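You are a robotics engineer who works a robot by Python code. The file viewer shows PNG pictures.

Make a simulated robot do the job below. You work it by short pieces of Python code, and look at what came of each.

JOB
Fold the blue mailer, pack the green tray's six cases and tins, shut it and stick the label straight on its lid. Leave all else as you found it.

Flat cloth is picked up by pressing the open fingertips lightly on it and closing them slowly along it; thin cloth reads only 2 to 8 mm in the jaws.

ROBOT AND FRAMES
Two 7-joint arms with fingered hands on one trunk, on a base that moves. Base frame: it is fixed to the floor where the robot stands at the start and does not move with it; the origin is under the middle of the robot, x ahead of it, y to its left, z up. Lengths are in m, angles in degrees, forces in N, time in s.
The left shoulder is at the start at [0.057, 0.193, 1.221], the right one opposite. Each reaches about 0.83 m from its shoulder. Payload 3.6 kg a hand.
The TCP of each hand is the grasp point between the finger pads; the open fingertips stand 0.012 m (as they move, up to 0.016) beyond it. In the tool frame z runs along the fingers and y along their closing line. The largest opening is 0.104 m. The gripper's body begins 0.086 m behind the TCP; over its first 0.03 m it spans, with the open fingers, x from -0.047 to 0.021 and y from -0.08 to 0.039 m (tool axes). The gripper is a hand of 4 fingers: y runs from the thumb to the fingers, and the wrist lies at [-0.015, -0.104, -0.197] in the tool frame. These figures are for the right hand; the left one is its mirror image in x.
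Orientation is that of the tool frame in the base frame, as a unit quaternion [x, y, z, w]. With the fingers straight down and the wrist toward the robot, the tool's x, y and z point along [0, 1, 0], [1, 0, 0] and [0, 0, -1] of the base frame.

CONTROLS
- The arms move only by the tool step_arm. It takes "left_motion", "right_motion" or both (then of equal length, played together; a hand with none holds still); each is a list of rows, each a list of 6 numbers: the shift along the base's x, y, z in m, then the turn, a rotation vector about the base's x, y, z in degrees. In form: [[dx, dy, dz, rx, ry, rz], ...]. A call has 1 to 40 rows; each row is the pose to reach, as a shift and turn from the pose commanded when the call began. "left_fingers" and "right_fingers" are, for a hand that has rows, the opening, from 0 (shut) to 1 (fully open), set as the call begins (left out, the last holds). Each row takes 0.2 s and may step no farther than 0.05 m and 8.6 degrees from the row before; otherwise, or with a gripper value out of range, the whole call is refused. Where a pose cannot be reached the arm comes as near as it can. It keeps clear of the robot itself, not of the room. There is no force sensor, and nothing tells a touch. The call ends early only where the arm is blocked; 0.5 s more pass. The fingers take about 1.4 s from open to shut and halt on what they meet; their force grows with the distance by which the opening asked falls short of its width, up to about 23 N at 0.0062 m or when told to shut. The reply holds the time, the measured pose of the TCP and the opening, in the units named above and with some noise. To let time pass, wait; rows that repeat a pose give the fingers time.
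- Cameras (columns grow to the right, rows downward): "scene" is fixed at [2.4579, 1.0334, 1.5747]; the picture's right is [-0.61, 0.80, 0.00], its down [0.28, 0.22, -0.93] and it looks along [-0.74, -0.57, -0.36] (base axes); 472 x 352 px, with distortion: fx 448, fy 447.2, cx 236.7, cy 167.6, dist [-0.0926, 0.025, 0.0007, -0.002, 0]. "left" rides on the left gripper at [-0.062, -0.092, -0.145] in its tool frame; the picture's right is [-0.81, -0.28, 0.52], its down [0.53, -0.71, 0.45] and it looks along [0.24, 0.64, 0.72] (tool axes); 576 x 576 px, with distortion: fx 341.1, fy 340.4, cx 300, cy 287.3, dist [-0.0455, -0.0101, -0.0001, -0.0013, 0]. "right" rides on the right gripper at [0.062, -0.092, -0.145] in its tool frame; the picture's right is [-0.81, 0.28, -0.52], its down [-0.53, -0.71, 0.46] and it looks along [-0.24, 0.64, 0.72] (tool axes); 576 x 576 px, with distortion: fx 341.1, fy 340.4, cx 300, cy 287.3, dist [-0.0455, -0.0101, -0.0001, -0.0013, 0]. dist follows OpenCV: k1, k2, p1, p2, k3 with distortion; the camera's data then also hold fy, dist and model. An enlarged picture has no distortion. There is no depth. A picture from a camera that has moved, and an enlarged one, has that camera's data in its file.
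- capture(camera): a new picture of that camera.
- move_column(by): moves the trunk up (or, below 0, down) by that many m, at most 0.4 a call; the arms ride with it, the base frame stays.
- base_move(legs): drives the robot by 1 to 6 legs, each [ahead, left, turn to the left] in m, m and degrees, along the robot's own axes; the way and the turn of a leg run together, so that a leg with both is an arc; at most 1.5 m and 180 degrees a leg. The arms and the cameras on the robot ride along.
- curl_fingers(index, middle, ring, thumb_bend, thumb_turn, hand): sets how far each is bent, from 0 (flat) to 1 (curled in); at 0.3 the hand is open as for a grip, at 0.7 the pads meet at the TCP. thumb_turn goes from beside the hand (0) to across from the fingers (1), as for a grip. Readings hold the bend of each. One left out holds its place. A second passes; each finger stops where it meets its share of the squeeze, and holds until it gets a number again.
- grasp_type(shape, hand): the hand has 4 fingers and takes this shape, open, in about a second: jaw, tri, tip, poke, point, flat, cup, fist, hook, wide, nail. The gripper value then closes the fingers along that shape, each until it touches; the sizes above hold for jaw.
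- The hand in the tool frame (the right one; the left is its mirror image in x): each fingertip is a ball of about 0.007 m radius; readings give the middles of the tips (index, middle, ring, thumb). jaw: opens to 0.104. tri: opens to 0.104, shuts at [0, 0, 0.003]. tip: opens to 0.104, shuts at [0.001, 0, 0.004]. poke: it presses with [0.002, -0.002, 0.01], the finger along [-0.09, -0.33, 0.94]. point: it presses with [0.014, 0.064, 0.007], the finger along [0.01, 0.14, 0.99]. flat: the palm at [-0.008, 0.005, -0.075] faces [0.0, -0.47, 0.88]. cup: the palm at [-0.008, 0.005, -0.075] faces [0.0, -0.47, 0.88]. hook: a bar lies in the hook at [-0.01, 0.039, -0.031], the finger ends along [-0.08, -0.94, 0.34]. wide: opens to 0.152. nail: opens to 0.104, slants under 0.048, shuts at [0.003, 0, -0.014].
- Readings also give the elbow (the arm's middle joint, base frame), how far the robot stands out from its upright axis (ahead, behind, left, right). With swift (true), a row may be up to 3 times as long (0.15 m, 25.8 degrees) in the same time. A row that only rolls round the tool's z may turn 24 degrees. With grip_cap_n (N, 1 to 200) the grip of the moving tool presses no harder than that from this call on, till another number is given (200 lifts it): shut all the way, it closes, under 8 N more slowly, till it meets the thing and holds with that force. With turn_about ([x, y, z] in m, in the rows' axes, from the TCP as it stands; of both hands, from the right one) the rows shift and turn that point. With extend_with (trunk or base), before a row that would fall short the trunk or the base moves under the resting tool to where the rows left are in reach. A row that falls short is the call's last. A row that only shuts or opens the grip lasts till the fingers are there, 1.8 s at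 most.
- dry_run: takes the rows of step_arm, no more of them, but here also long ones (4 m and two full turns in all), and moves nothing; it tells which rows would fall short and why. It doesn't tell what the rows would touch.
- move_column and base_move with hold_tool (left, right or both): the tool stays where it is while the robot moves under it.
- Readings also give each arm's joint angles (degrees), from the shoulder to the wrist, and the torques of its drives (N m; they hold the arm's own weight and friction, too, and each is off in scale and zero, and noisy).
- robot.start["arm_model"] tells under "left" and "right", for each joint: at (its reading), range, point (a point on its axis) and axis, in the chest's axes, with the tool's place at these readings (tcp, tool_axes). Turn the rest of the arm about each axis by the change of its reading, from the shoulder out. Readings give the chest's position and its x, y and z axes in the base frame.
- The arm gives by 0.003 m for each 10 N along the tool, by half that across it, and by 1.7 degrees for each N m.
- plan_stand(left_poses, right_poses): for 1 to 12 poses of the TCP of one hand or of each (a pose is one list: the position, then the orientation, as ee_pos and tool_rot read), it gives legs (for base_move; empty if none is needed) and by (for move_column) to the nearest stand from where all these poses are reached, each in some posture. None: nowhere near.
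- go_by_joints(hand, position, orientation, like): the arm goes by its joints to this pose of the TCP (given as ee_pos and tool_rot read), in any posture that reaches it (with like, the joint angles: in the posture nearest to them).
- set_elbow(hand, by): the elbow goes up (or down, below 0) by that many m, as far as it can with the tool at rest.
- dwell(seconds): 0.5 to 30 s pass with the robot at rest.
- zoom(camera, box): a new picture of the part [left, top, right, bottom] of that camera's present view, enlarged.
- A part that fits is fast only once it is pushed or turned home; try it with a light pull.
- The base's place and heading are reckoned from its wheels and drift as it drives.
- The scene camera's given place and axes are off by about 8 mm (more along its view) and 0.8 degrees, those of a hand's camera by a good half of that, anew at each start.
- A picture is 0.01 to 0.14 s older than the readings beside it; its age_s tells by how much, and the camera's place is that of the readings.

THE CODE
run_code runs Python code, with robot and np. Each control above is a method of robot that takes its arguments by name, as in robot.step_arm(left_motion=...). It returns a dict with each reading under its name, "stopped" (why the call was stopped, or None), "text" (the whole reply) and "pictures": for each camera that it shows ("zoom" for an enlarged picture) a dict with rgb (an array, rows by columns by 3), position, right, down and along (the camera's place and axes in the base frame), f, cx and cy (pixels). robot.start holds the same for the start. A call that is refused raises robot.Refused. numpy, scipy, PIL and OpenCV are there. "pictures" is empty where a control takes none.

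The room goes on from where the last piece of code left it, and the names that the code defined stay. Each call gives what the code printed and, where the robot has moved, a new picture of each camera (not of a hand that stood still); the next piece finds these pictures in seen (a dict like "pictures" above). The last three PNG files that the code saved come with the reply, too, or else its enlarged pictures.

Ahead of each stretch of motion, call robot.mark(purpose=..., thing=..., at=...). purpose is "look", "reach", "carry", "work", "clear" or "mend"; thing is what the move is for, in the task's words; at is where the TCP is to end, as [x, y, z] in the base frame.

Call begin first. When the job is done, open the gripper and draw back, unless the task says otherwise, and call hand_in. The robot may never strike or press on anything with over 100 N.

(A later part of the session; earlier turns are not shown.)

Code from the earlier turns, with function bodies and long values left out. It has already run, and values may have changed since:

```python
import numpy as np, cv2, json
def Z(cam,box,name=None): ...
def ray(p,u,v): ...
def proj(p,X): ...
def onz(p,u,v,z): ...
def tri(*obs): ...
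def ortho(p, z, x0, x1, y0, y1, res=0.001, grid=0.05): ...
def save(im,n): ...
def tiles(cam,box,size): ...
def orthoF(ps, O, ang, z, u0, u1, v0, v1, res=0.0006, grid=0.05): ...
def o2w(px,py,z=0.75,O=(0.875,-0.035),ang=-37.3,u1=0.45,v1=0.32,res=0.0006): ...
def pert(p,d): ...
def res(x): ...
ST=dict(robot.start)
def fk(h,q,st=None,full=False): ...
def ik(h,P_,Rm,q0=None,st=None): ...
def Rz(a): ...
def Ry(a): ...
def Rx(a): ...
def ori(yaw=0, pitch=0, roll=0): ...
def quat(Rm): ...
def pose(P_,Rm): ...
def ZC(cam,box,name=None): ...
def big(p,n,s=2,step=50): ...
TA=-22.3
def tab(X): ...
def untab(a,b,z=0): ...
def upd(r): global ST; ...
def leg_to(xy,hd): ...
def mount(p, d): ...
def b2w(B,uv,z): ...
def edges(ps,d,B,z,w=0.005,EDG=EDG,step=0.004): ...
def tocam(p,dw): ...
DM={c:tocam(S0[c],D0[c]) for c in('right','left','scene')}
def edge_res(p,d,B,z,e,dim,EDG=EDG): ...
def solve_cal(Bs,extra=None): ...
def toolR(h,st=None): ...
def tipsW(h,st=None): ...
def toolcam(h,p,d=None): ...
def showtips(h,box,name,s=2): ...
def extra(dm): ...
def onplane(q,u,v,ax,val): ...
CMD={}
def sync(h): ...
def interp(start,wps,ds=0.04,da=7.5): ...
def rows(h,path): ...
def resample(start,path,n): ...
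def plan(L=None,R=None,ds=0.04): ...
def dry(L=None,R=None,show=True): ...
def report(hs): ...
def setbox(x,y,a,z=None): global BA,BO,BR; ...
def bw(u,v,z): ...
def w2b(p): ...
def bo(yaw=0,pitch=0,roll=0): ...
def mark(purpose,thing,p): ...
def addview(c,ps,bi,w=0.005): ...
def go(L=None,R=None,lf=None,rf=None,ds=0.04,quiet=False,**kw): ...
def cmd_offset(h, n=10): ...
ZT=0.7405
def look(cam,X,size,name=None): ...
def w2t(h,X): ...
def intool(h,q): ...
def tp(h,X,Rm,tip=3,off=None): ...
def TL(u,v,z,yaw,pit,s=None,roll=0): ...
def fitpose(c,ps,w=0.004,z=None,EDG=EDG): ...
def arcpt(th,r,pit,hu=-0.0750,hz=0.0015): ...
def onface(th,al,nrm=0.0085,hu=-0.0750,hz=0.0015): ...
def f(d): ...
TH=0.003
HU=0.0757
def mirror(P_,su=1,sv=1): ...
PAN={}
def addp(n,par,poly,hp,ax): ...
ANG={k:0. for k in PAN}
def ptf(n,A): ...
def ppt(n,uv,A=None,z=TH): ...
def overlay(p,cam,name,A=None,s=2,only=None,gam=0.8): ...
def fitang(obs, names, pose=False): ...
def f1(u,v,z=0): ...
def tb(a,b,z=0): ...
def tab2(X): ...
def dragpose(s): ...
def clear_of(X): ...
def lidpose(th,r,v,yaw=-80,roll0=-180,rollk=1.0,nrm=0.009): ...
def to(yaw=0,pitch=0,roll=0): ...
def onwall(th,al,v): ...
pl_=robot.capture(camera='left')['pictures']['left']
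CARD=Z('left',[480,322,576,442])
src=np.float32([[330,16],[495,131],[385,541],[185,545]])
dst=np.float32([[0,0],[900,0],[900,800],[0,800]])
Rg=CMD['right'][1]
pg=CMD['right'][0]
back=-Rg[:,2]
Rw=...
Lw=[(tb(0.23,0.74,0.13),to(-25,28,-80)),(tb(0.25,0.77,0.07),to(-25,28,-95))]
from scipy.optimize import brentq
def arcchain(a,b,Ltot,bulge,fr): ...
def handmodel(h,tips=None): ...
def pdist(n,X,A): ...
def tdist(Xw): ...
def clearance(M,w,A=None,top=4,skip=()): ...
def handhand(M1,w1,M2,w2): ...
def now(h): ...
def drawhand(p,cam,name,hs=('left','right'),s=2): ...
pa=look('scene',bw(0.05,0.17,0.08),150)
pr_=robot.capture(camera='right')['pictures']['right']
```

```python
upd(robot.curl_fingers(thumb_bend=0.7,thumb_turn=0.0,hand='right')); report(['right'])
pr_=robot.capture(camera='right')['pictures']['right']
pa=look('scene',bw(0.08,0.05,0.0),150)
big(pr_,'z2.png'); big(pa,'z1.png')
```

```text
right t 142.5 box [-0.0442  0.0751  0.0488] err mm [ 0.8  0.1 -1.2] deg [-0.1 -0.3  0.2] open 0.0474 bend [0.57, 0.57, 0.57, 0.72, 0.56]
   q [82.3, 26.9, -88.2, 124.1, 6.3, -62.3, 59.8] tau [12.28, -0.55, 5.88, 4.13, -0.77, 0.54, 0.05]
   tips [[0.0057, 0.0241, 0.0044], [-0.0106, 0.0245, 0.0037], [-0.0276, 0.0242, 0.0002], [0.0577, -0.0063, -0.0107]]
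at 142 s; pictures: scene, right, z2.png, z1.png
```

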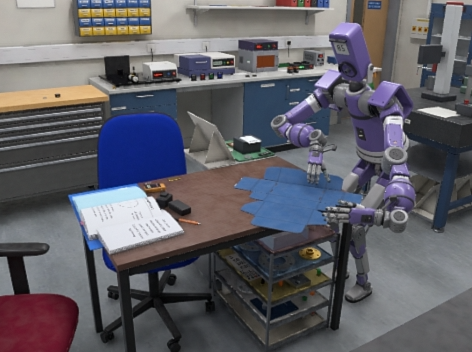

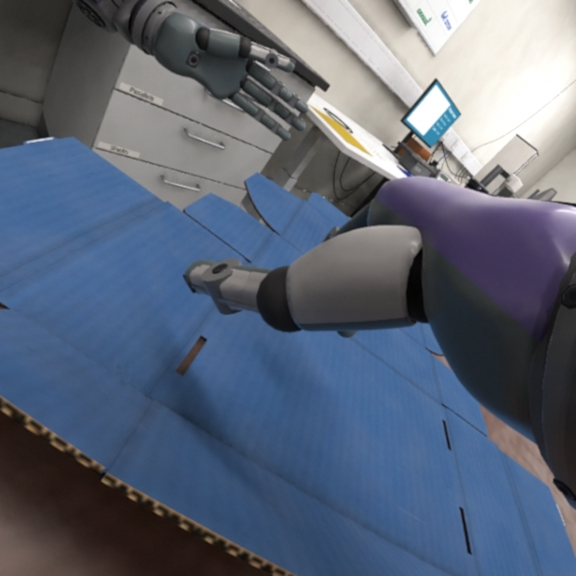

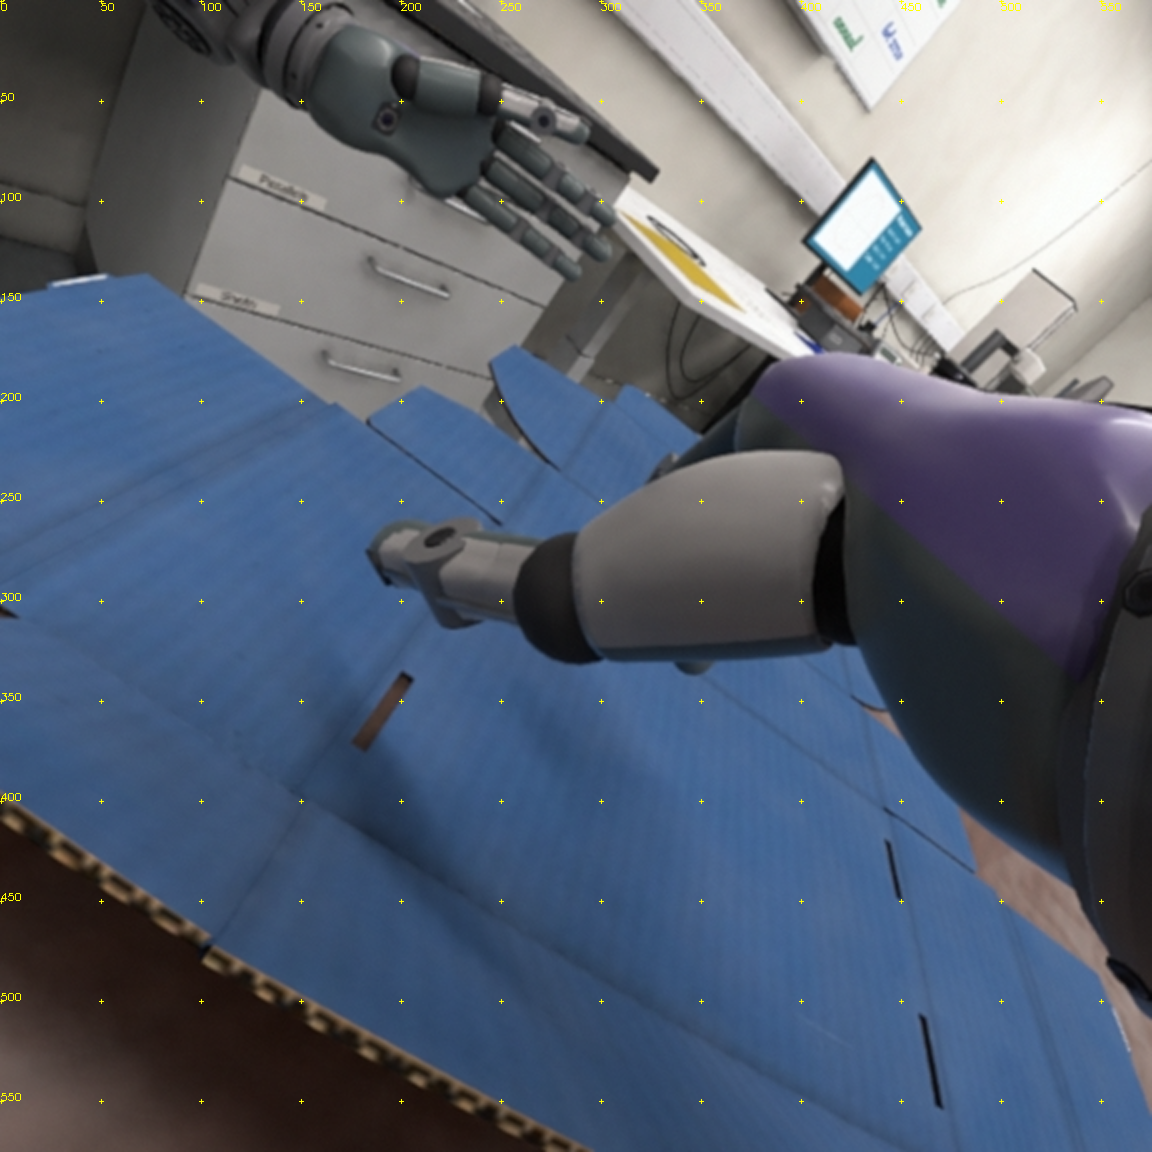

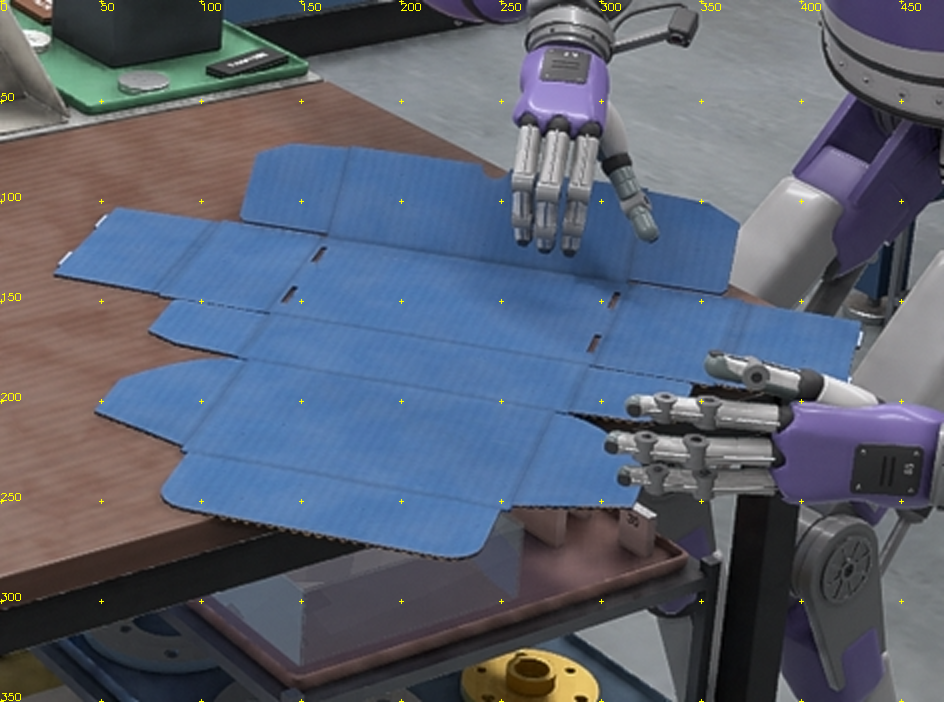

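```python
fitang([(pr_,'right','base',(-0.0406,0.112),(191.3,356)),(pr_,'right','base',(-0.0406,-0.112),(465.5,530.5)),(pr_,'right','base',(0.0406,-0.112),(446.5,434.5)),(pr_,'right','front',(-0.1577,0.1153),(104,473)),(pr_,'right','base',(0.078,0.118),(250,261.5)),(pr_,'right','ebL',(0.140,0.1878),(210.5,192.5)),(pr_,'right','dfL',(0.275,0.1794),(258,172)),(pr_,'right','owR',(0.078,-0.1878),(487,436))],['front'],True)
print(tab2(BO),BA-TA)
ML=handmodel('left'); MR=handmodel('right'); FT=np.array(ST['left_fingertips'][1])
LIDS=['back','lid','dfL','ebL','tuck']
def contact_pose(M,Rm,X0,n,A,panels,off):
    # slide along n (toward the panel) from X0 until first touch
    def gap(s):
        nm,Pp,r=M; X=w2b(Pp@Rm.T+(X0+n*s-Rm@off)); return min((pdist(p,X,A)-r).min() for p in panels)
    s=-0.09
    for _ in range(60):
        g=gap(s)
        if g<0.0003: break
        s+=g*0.9
    return (X0+n*s-Rm@off,Rm),s
def lidstep(th,lid,r,v,yaw,roll,up=0):
    A=dict(ANG,back=th,lid=lid); t=np.radians(th)
    X0=bw(HU+r*np.cos(t),v,r*np.sin(t)); n=BR@np.array([-np.sin(t),0,np.cos(t)])
    w,s=contact_pose(ML,bo(yaw)@ori(0,0).T@Ry(-up)@ori(0,28,roll),X0,n,A,LIDS,FT); return w,A
KEY=[(0,0,0.192,0.095,-52,-97,6),(12,2,0.19,0.09,-55,-97,5),(25,5,0.175,0.085,-60,-97,3),(38,6,0.15,0.08,-68,-97,0),(50,5,0.12,0.075,-78,-95,0),(62,3,0.095,0.07,-88,-92,0),(75,0,0.072,0.07,-95,-90,0),(90,0,0.062,0.07,-98,-88,0),(105,0,0.062,0.07,-98,-80,0),(118,0,0.064,0.07,-98,-70,0),(130,0,0.066,0.07,-98,-60,0)]
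FR=np.mean(ST['right_fingertips'][:2],0)
Rh=bo(5,20); hold=(bw(-0.035,0.075,0.010)-Rh@FR,Rh)
q=ST['left_joint angles']; LW=[]
for k in KEY:
    w,A=lidstep(*k); q,e,an=ik('left',*w,q); LW.append(w)
    print(k[0],np.round(q),round(e,1),clearance(ML,w,A,4),'| hold',clearance(MR,hold,A,2,skip=('base',)))
```

```text
{'front': np.float64(41.7)} [-8.   5.8  4.7] res [ 0.5 -1.7 -0.4 -1.1 -0.3 -0.5  0.5  0.4 -1.9 -0.7 -0.5 -0.3 -1.5 -0.   3.1  3.5]
[0.2039 0.4366 0.    ] 40.074425606498735
0 [ 61.  27. -47.  11.   6.  82. 131.] 0.3 [(0.0, 'dfL', 'thumbT'), (23.8, 'lid', 'indexT'), (30.5, 'table', 'ringT'), (44.2, 'ebL', 'thumb3')] | hold [(1.6, 'efL', 'thumbT'), (2.6, 'table', 'indexT')]
12 [ 54.  39. -47.  39.   8.  68. 134.] 0.0 [(0.0, 'dfL', 'thumb6'), (29.4, 'lid', 'thumbT'), (30.6, 'table', 'ringT'), (45.0, 'ebL', 'thumb1')] | hold [(1.6, 'efL', 'thumbT'), (2.6, 'table', 'indexT')]
25 [ 52.  48. -48.  55.   7.  61. 138.] 0.0 [(0.1, 'dfL', 'thumb3'), (19.1, 'table', 'ringT'), (27.7, 'lid', 'thumbT'), (41.7, 'ebL', 'thumb0')] | hold [(1.6, 'efL', 'thumbT'), (2.6, 'table', 'indexT')]
38 [ 53.  55. -51.  64.   4.  61. 145.] 0.0 [(0.0, 'dfL', 'thumb3'), (16.0, 'table', 'ringT'), (27.1, 'lid', 'thumbT'), (44.6, 'ebL', 'thumb0')] | hold [(1.6, 'efL', 'thumbT'), (2.6, 'table', 'indexT')]
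50 [ 56.  58. -54.  66.  -1.  67. 147.] 0.0 [(0.3, 'dfL', 'thumb3'), (21.5, 'lid', 'thumbT'), (29.7, 'table', 'ring6'), (41.2, 'ebL', 'thumb0')] | hold [(1.6, 'efL', 'thumbT'), (2.6, 'table', 'indexT')]
62 [ 59.  59. -56.  67.  -7.  73. 148.] 0.0 [(0.1, 'dfL', 'thumb5'), (11.4, 'lid', 'indexT'), (26.8, 'back', 'middleT'), (31.8, 'ebL', 'palm')] | hold [(1.6, 'efL', 'thumbT'), (2.6, 'table', 'indexT')]
75 [ 60.  59. -58.  68. -11.  77. 147.] 0.0 [(0.1, 'dfL', 'thumb6'), (0.2, 'lid', 'indexT'), (4.7, 'back', 'indexT'), (23.6, 'ebL', 'palm')] | hold [(1.6, 'efL', 'thumbT'), (2.6, 'table', 'indexT')]
90 [ 59.  59. -59.  71. -13.  77. 145.] 0.0 [(0.1, 'back', 'indexT'), (0.1, 'lid', 'indexT'), (9.7, 'dfL', 'thumb6'), (22.2, 'ebL', 'thumb1')] | hold [(1.6, 'efL', 'thumbT'), (2.6, 'table', 'indexT')]
105 [ 56.  62. -58.  78. -15.  71. 138.] 0.0 [(0.1, 'back', 'indexT'), (0.1, 'lid', 'indexT'), (13.0, 'dfL', 'thumb6'), (19.0, 'ebL', 'palm')] | hold [(1.6, 'efL', 'thumbT'), (2.6, 'table', 'indexT')]
118 [ 54.  65. -57.  84. -17.  64. 130.] 0.0 [(0.1, 'back', 'ringT'), (1.5, 'lid', 'indexT'), (15.2, 'dfL', 'thumb6'), (17.1, 'ebL', 'palm')] | hold [(1.6, 'efL', 'thumbT'), (2.6, 'table', 'indexT')]
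130 [ 51.  67. -55.  90. -20.  58. 122.] 0.0 [(0.1, 'back', 'ringT'), (3.0, 'lid', 'indexT'), (15.5, 'ebL', 'palm'), (16.8, 'dfL', 'thumb6')] | hold [(1.6, 'efL', 'thumbT'), (2.6, 'table', 'indexT')]
at 142 s; pictures: none, as the robot has not moved
```

```python
KEY=[(0,0,0.178,0.095,-45,-100,8),(12,2,0.178,0.085,-50,-104,10),(25,5,0.17,0.078,-58,-108,10),(38,6,0.15,0.072,-70,-110,8),(50,5,0.12,0.07,-82,-108,5),(62,3,0.095,0.07,-92,-104,2),(75,0,0.072,0.07,-98,-98,0),(90,0,0.06,0.07,-100,-88,0),(105,0,0.06,0.07,-100,-78,0),(118,0,0.062,0.07,-100,-68,0),(130,0,0.064,0.07,-100,-58,0)]
Rh=bo(2,19); hold=(bw(-0.030,0.078,0.010)-Rh@FR,Rh)
q=ST['left_joint angles']; LW=[]
for k in KEY:
    w,A=lidstep(*k); q,e,an=ik('left',*w,q); LW.append(w)
    print(k[0],np.round(q),round(e,1),clearance(ML,w,A,3),'| hold',clearance(MR,hold,A,3,skip=('base','owL','efL')),handhand(ML,w,MR,hold))
sync('left')
R1=LW[0][1]; tip0=w2b(LW[0][0]+R1@FT); print(tip0)
AP=[(bw(0.25,0.215,0.03)-R1@FT,R1),(bw(0.235,0.205,tip0[2]-0.02)-R1@FT,R1),(bw(0.245,0.15,tip0[2]-0.018)-R1@FT,R1),(bw(tip0[0],tip0[1],tip0[2]-0.012)-R1@FT,R1)]
for w in interp(CMD['left'],AP,0.025): print(clearance(ML,w,ANG,2))
dry(L=AP+LW)
```

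```text
0 [ 48.  32. -41.  38.  14.  66. 123.] 0.0 [(0.0, 'dfL', 'thumbT'), (16.8, 'iwL', 'cam'), (19.3, 'table', 'ringT')] | hold [(2.6, 'table', 'indexT'), (16.3, 'front', 'thumb3'), (57.5, 'stL', 'thumbT')] (196, 'thumb0', 'index7')
12 [ 50.  35. -43.  40.  13.  70. 130.] 0.0 [(0.0, 'dfL', 'thumb6'), (14.9, 'table', 'ringT'), (25.2, 'lid', 'indexT')] | hold [(2.6, 'table', 'indexT'), (16.3, 'front', 'thumb3'), (57.5, 'stL', 'thumbT')] (200, 'thumb0', 'index6')
25 [ 51.  42. -45.  49.  12.  70. 139.] 0.0 [(0.1, 'dfL', 'thumb5'), (5.1, 'table', 'ringT'), (26.7, 'lid', 'indexT')] | hold [(2.6, 'table', 'indexT'), (16.3, 'front', 'thumb3'), (57.5, 'stL', 'thumbT')] (203, 'thumb0', 'index5')
38 [ 54.  48. -49.  55.   8.  74. 150.] 0.0 [(0.1, 'dfL', 'thumb3'), (23.7, 'table', 'ring6'), (25.3, 'lid', 'indexT')] | hold [(2.6, 'table', 'indexT'), (16.3, 'front', 'thumb3'), (57.5, 'stL', 'thumbT')] (203, 'palm', 'index5')
50 [ 57.  53. -53.  59.   2.  78. 155.] 0.0 [(0.3, 'dfL', 'thumb3'), (14.2, 'lid', 'indexT'), (32.5, 'ebL', 'palm')] | hold [(2.6, 'table', 'indexT'), (16.3, 'front', 'thumb3'), (57.5, 'stL', 'thumbT')] (169, 'ringT', 'middle5')
62 [ 59.  56. -57.  63.  -5.  81. 157.] 0.0 [(0.2, 'dfL', 'thumb6'), (0.4, 'lid', 'indexT'), (12.9, 'back', 'middleT')] | hold [(2.6, 'table', 'indexT'), (16.3, 'front', 'thumb3'), (57.5, 'stL', 'thumbT')] (130, 'ringT', 'middle5')
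75 [ 61.  56. -58.  63. -11.  83. 154.] 0.0 [(0.1, 'lid', 'indexT'), (5.8, 'back', 'indexT'), (6.9, 'dfL', 'thumb6')] | hold [(2.6, 'table', 'indexT'), (16.3, 'front', 'thumb3'), (57.5, 'stL', 'thumbT')] (107, 'ringT', 'middle5')
90 [ 60.  57. -58.  68. -15.  80. 146.] 0.0 [(0.1, 'back', 'indexT'), (0.2, 'lid', 'indexT'), (11.7, 'dfL', 'thumbT')] | hold [(2.6, 'table', 'indexT'), (16.3, 'front', 'thumb3'), (57.5, 'stL', 'thumbT')] (89, 'middleT', 'middle4')
105 [ 57.  61. -57.  76. -18.  73. 138.] 0.0 [(0.1, 'back', 'indexT'), (0.2, 'lid', 'indexT'), (14.0, 'dfL', 'thumb6')] | hold [(2.6, 'table', 'indexT'), (16.3, 'front', 'thumb3'), (57.5, 'stL', 'thumbT')] (70, 'indexT', 'middle4')
118 [ 55.  63. -56.  82. -20.  67. 130.] 0.0 [(0.1, 'back', 'ringT'), (0.1, 'lid', 'indexT'), (14.8, 'dfL', 'thumb6')] | hold [(2.6, 'table', 'indexT'), (16.3, 'front', 'thumb3'), (46.0, 'lid', 'middle3')] (52, 'indexT', 'middle4')
130 [ 52.  65. -54.  87. -23.  60. 122.] 0.0 [(0.1, 'back', 'ringT'), (1.6, 'lid', 'indexT'), (16.1, 'dfL', 'thumb6')] | hold [(2.6, 'table', 'indexT'), (16.3, 'front', 'thumb3'), (23.5, 'lid', 'middle2')] (36, 'indexT', 'middle4')
[ 0.2537  0.095  -0.0492]
[(50.6, 'dfL', 'ringT'), (83.6, 'lid', 'ringT')]
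[(35.4, 'dfL', 'ringT'), (86.2, 'lid', 'ringT')]
[(25.9, 'dfL', 'ringT'), (90.3, 'lid', 'ringT')]
[(26.0, 'dfL', 'ringT'), (82.3, 'iwL', 'ringw')]
[(30.3, 'dfL', 'ringT'), (62.7, 'iwL', 'ringw')]
[(27.4, 'dfL', 'middleT'), (62.4, 'iwL', 'ringw')]
[(26.1, 'dfL', 'middleT'), (62.3, 'iwL', 'thumb0')]
[(32.6, 'dfL', 'indexT'), (64.6, 'iwL', 'thumb0')]
[(39.6, 'dfL', 'indexT'), (71.6, 'iwL', 'thumb1')]
[(52.7, 'dfL', 'indexT'), (80.3, 'iwL', 'thumb1')]
[(43.6, 'dfL', 'indexT'), (73.2, 'ebL', 'thumb6')]
[(40.3, 'dfL', 'indexT'), (63.5, 'ebL', 'thumb5')]
[(29.0, 'dfL', 'thumbT'), (54.6, 'ebL', 'thumb3')]
[(17.7, 'dfL', 'thumbT'), (41.1, 'iwL', 'cam')]
[(14.0, 'dfL', 'thumbT'), (29.5, 'iwL', 'cam')]
[(12.0, 'dfL', 'thumbT'), (22.4, 'table', 'ringT')]
every row is in reach
at 142 s; pictures: scene
```

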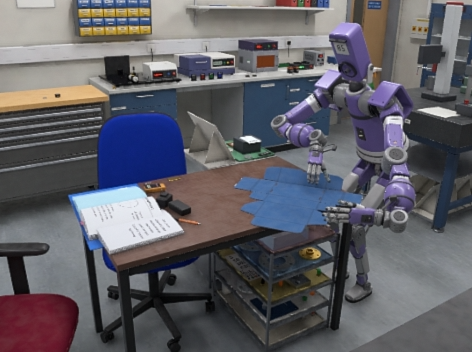

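```python
off=cmd_offset('left',4); print(off*1000)
assert np.abs(off).max()<0.004
CMD['left']=(CMD['left'][0]+off.mean(0),CMD['left'][1])
KEY[2]=(25,5,0.17,0.09,-58,-108,10); KEY[3]=(38,6,0.15,0.08,-70,-110,8); KEY[1]=(12,2,0.178,0.092,-50,-104,10)
LW=[lidstep(*k)[0] for k in KEY]
HP=lambda z:(bw(-0.030,0.078,z)-Rh@FR,Rh)
mark('reach','lid of the blue mailer',AP[-1][0])
go(L=AP,R=[HP(0.03),HP(0.016),HP(0.010),HP(0.006),HP(0.003),HP(0.001),HP(0.001)])
print(w2b(tipsW('right')))
pa=look('scene',bw(0.1,0.12,0.0),130); overlay(pa,'scene','z1.png')
```

```text
[[ 0.0221  0.4923  0.4957]
 [ 0.9622 -0.4974  0.3924]
 [-0.7322  0.3998 -0.3114]
 [ 0.4953 -0.4295  0.2143]]
left t 145.7 box [ 0.1458  0.1094 -0.0512] err mm [-1.5 -0.7 -0.9] deg [0.  0.3 0. ] open 0.0001 bend [0.01, 0.0, 0.0, 0.7, 0.01]
   q [51.4, 28.0, -43.8, 27.5, 14.5, 71.9, 123.5] tau [7.7, 7.06, 2.71, 2.1, 0.41, 0.77, -0.14]
   tips [[-0.0106, 0.0932, -0.021], [0.0101, 0.1058, -0.0202], [0.0325, 0.0977, -0.0244], [-0.04, 0.0558, -0.0464]]
right t 145.7 box [-0.0517  0.0773  0.006 ] err mm [ 2.6 -2.3  9.1] deg [-0.2 -1.3  0.1] open 0.0888 bend [0.57, 0.58, 0.57, 0.74, 0.07]
   q [73.2, 28.3, -90.8, 122.4, -8.7, -60.8, 64.9] tau [5.48, 0.58, -0.42, 1.2, 1.69, -0.2, 0.01]
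   tips [[0.007, 0.0242, 0.0029], [-0.011, 0.0235, 0.0018], [-0.0276, 0.0242, 0.0002], [0.0896, 0.0162, -0.0588]]
[[-0.0283  0.0852  0.0116]
 [-0.0287  0.0672  0.0125]
 [-0.028   0.0506  0.0143]
 [-0.0603  0.1669  0.0664]]
at 146 s; pictures: scene, right, left, z1.png
```

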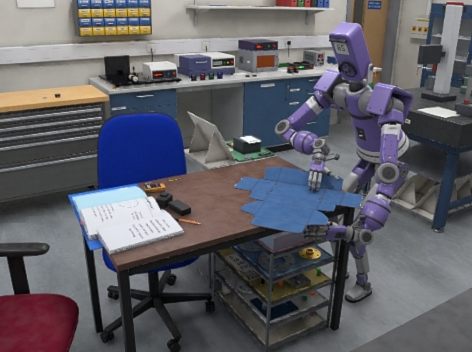

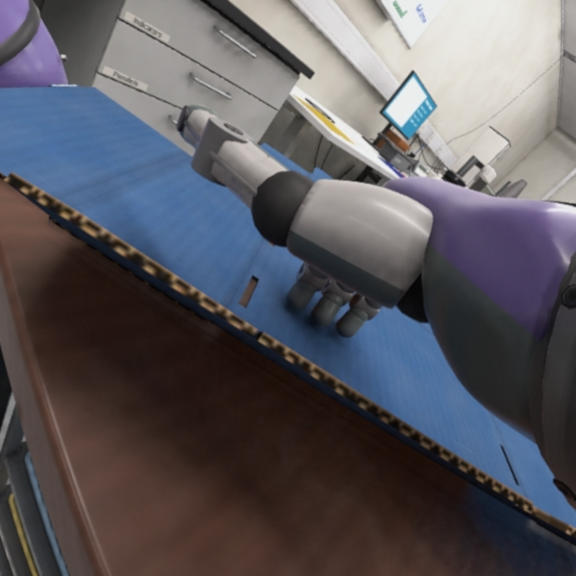

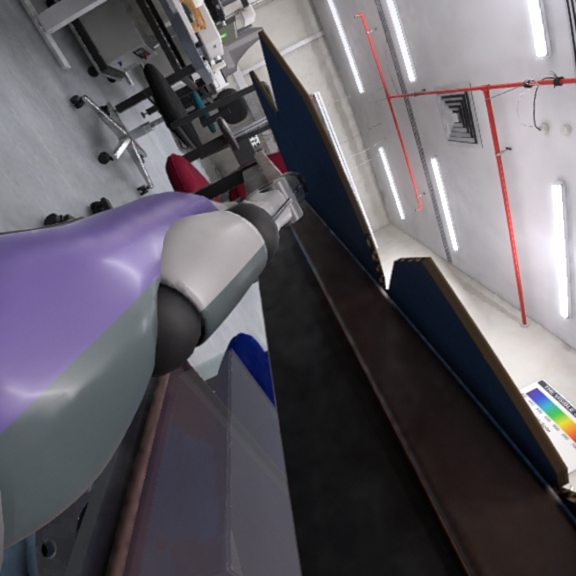

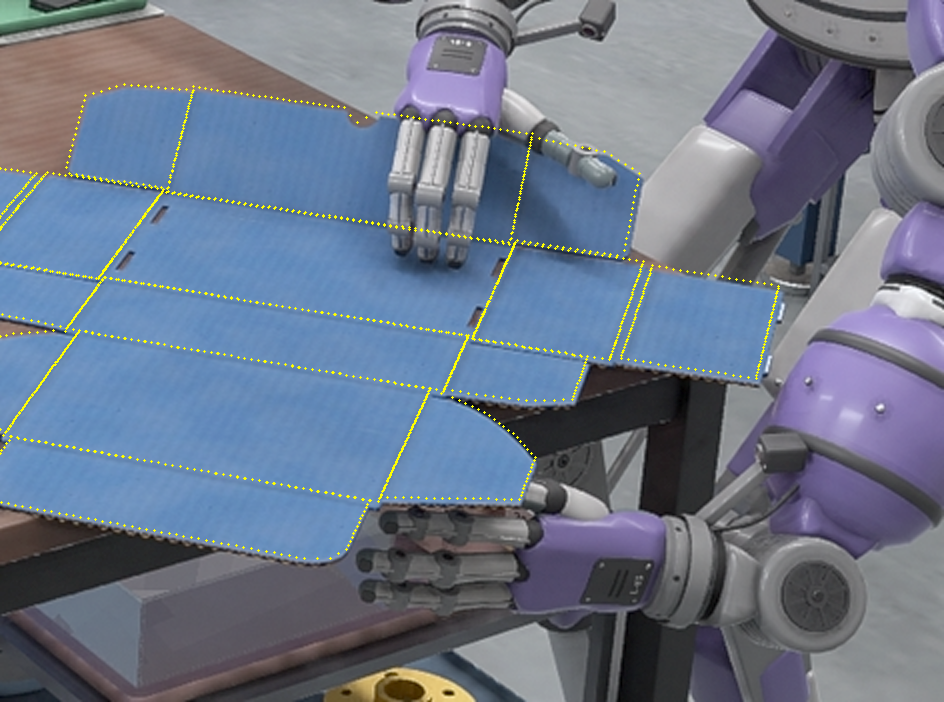

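```python
MR=handmodel('right')
mark('work','back wall of the blue mailer',LW[7][0])
go(L=[w+(0.022,) for w in LW[:8]]); report(['right'])
ANG['back']=90
pa=look('scene',bw(0.03,0.05,0.12),150); overlay(pa,'scene','z1.png')
pr_=robot.capture(camera='right')['pictures']['right']; overlay(pr_,'right','z2.png',s=1)
```

```text
left t 149.4 box [0.0371 0.1637 0.0697] err mm [ 1.2 -0.4  0.9] deg [-0.2 -0.1  0.4] open 0.0957 bend [0.0, 0.0, 0.0, 0.32, 0.0]
   q [61.0, 57.4, -59.2, 67.4, -14.5, 80.1, 145.6] tau [7.19, 9.01, 4.33, 2.11, 0.15, 1.09, -0.14]
   tips [[-0.0107, 0.0971, -0.0271], [0.0091, 0.1074, -0.0207], [0.0325, 0.0977, -0.0244], [-0.0411, 0.0568, -0.0467]]
right t 149.4 box [-0.0505  0.0798  0.0045] err mm [3.8 0.2 7.6] deg [-0.1 -1.5  0.2] open 0.0918 bend [0.56, 0.58, 0.57, 0.78, 0.14]
   q [73.2, 28.2, -90.9, 122.4, -8.4, -60.5, 64.8] tau [6.73, 2.7, 0.82, 0.17, 1.14, -1.04, -0.1]
   tips [[0.0065, 0.0252, 0.0035], [-0.0106, 0.024, 0.0021], [-0.0276, 0.0242, 0.0002], [0.0897, 0.0152, -0.0605]]
at 150 s; pictures: scene, right, left, z1.png, z2.png
```

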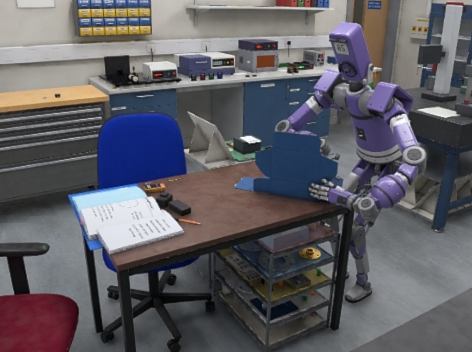

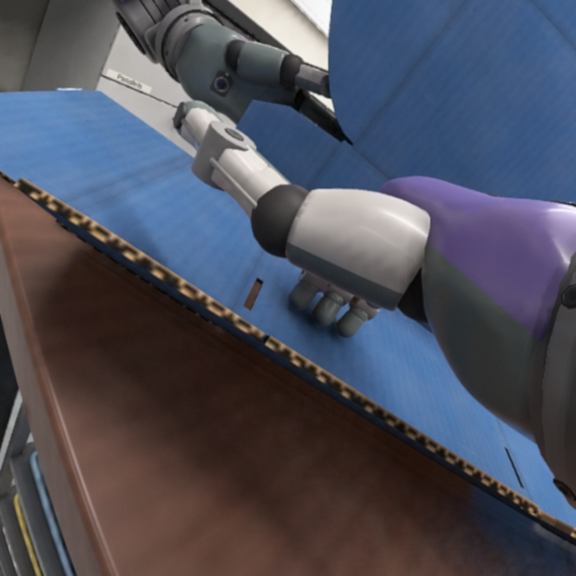

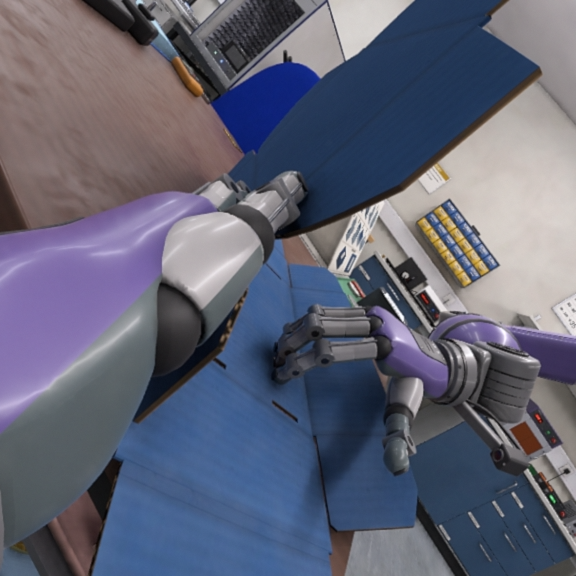

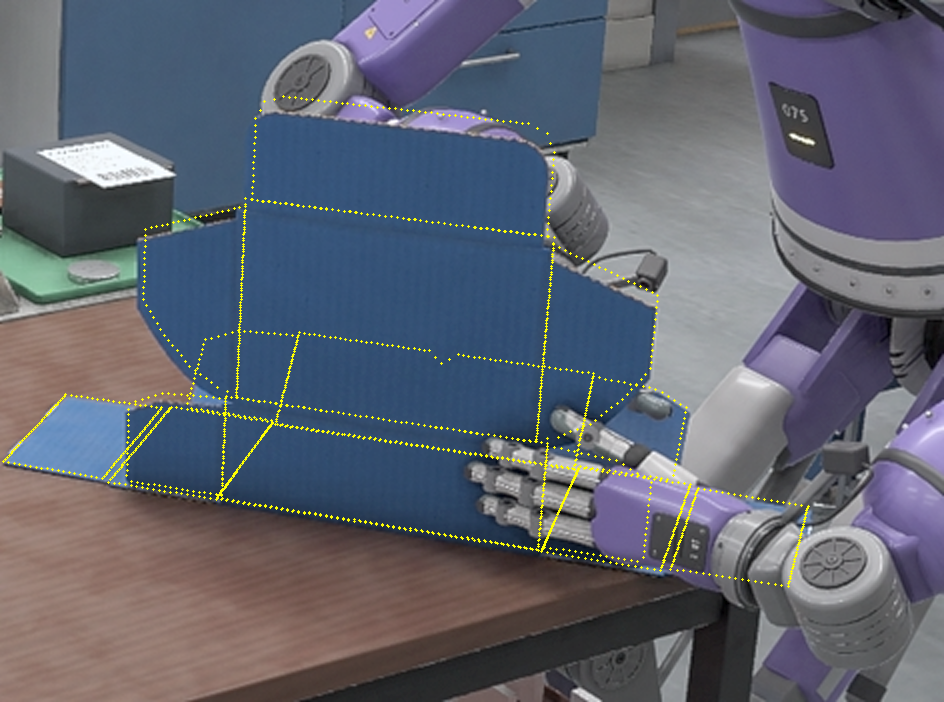

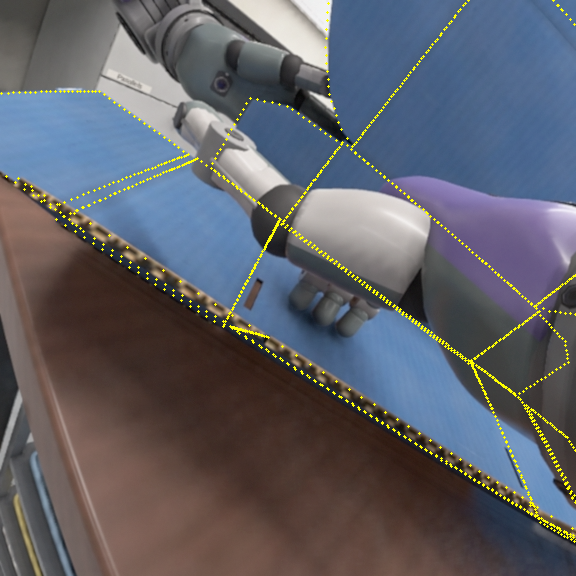

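```python
mark('work','back wall of the blue mailer',LW[10][0])
go(L=[w+(0.02,) for w in LW[8:11]]); 
ANG['back']=126; pa=look('scene',bw(0.0,0.05,0.12),150); overlay(pa,'scene','z1.png')
pl1=robot.capture(camera='left')['pictures']['left']; pr1=robot.capture(camera='right')['pictures']['right']; overlay(pl1,'left','z2.png'); overlay(pr1,'right','z3.png',s=1)
```

```text
left t 151.2 box [-0.0013  0.1655  0.0314] err mm [3.  2.3 1.2] deg [-0.1  0.1  0.4] open 0.0957 bend [0.0, 0.01, 0.0, 0.7, 0.0]
   q [52.7, 65.6, -55.5, 86.9, -21.9, 59.9, 121.8] tau [5.38, 8.92, 4.55, 2.77, 0.29, 1.27, -0.16]
   tips [[-0.012, 0.0957, -0.0248], [0.0115, 0.1045, -0.018], [0.0325, 0.0977, -0.0244], [-0.0411, 0.0568, -0.0467]]
at 151 s; pictures: scene, right, left, z1.png, z2.png, z3.png
```

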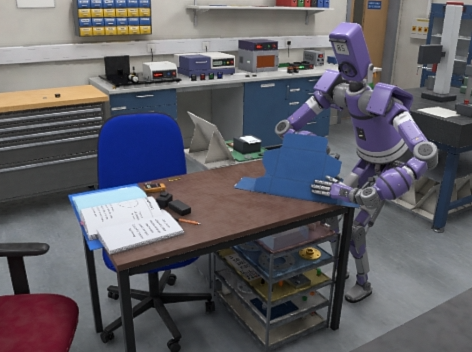

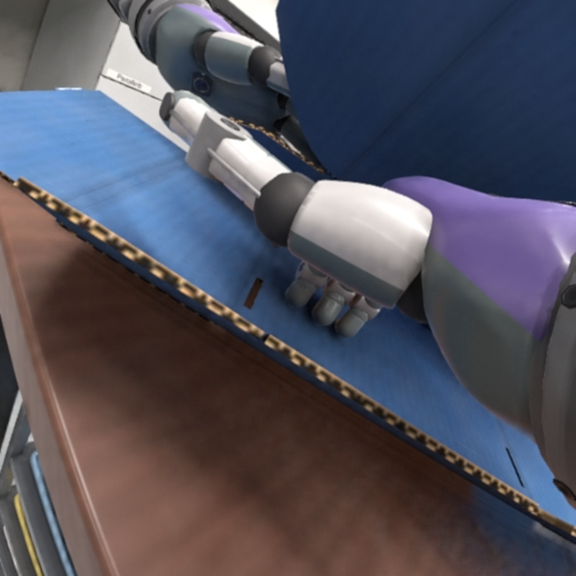

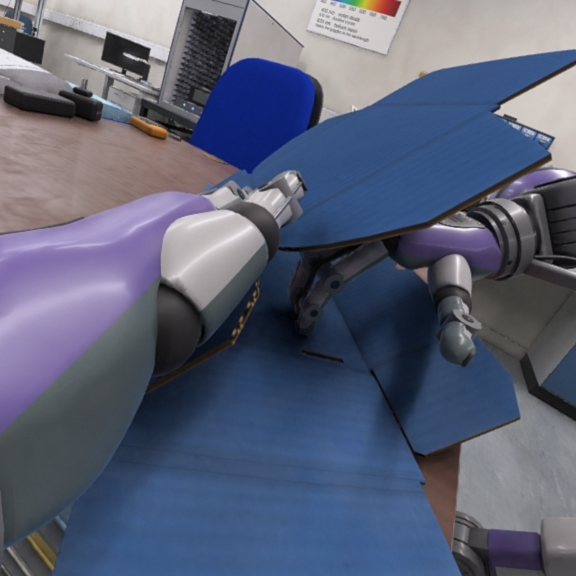

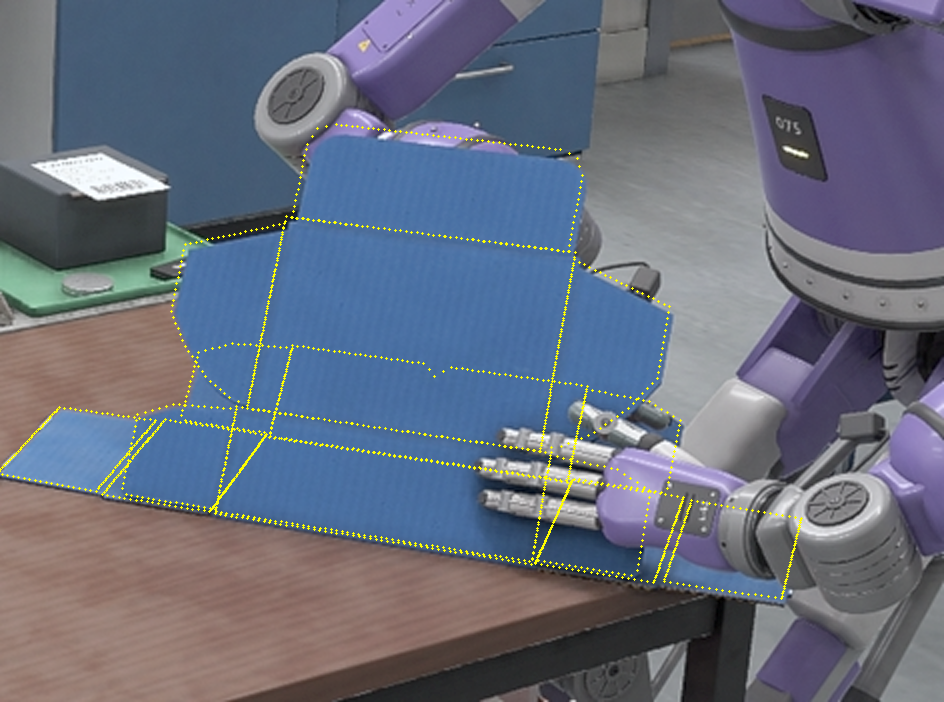

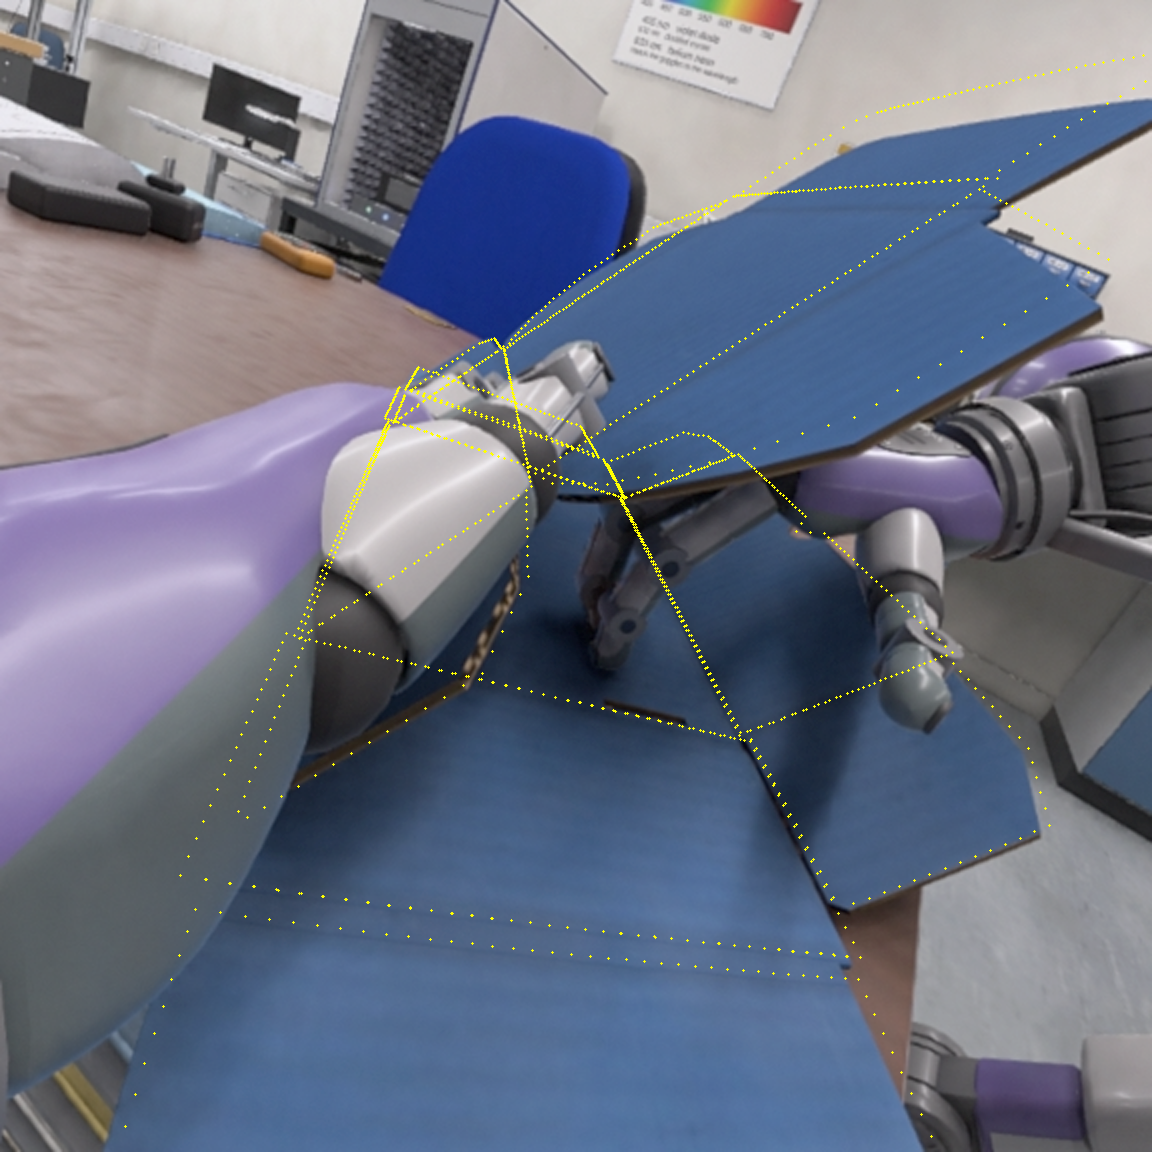

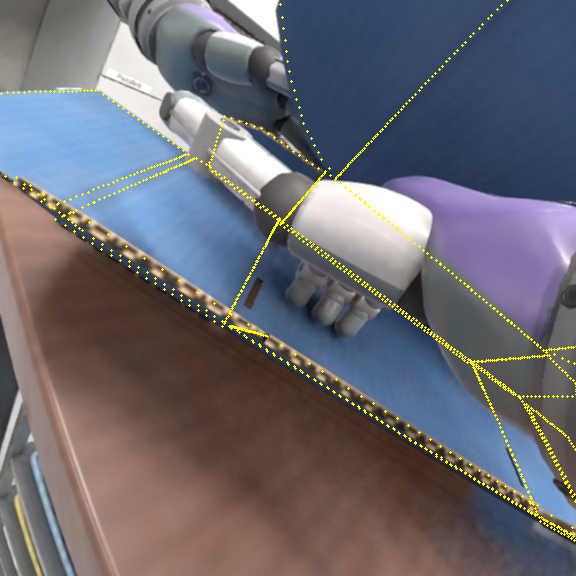

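```python
RET=[lidstep(*k)[0]+(0.025,) for k in[(112,0,0.06,0.072,-100,-72,0),(95,0,0.058,0.078,-100,-85,0),(80,0,0.056,0.085,-100,-95,0),(66,0,0.058,0.092,-100,-102,0)]]
dry(L=RET); print([clearance(ML,w[:2],dict(ANG,back=66),2) for w in RET[-1:]])
mark('reach','back left ear of the blue mailer',RET[-1][0])
go(L=RET)
ANG['back']=75; pa=look('scene',bw(0.03,0.05,0.12),150); overlay(pa,'scene','z1.png')
pl1=robot.capture(camera='left')['pictures']['left']; pr1=robot.capture(camera='right')['pictures']['right']; overlay(pl1,'left','z2.png'); overlay(pr1,'right','z3.png',s=1)
```

```text
every row is in reach
[[(0.1, 'back', 'indexT'), (1.0, 'lid', 'indexT')]]
left t 153.1 box [0.0657 0.1853 0.0744] err mm [ 0.2 -0.1  2.9] deg [ 0.1  0.1 -0.1] open 0.0001 bend [0.0, 0.01, 0.0, 0.7, 0.0]
   q [63.2, 52.4, -60.7, 52.2, -10.8, 93.1, 155.5] tau [8.92, 9.12, 4.71, 1.58, 0.81, 0.68, -0.19]
   tips [[-0.0118, 0.0972, -0.025], [0.0103, 0.1053, -0.0196], [0.0331, 0.0968, -0.0228], [-0.0411, 0.0568, -0.0467]]
at 153 s; pictures: scene, left, z1.png, z2.png, z3.png
```

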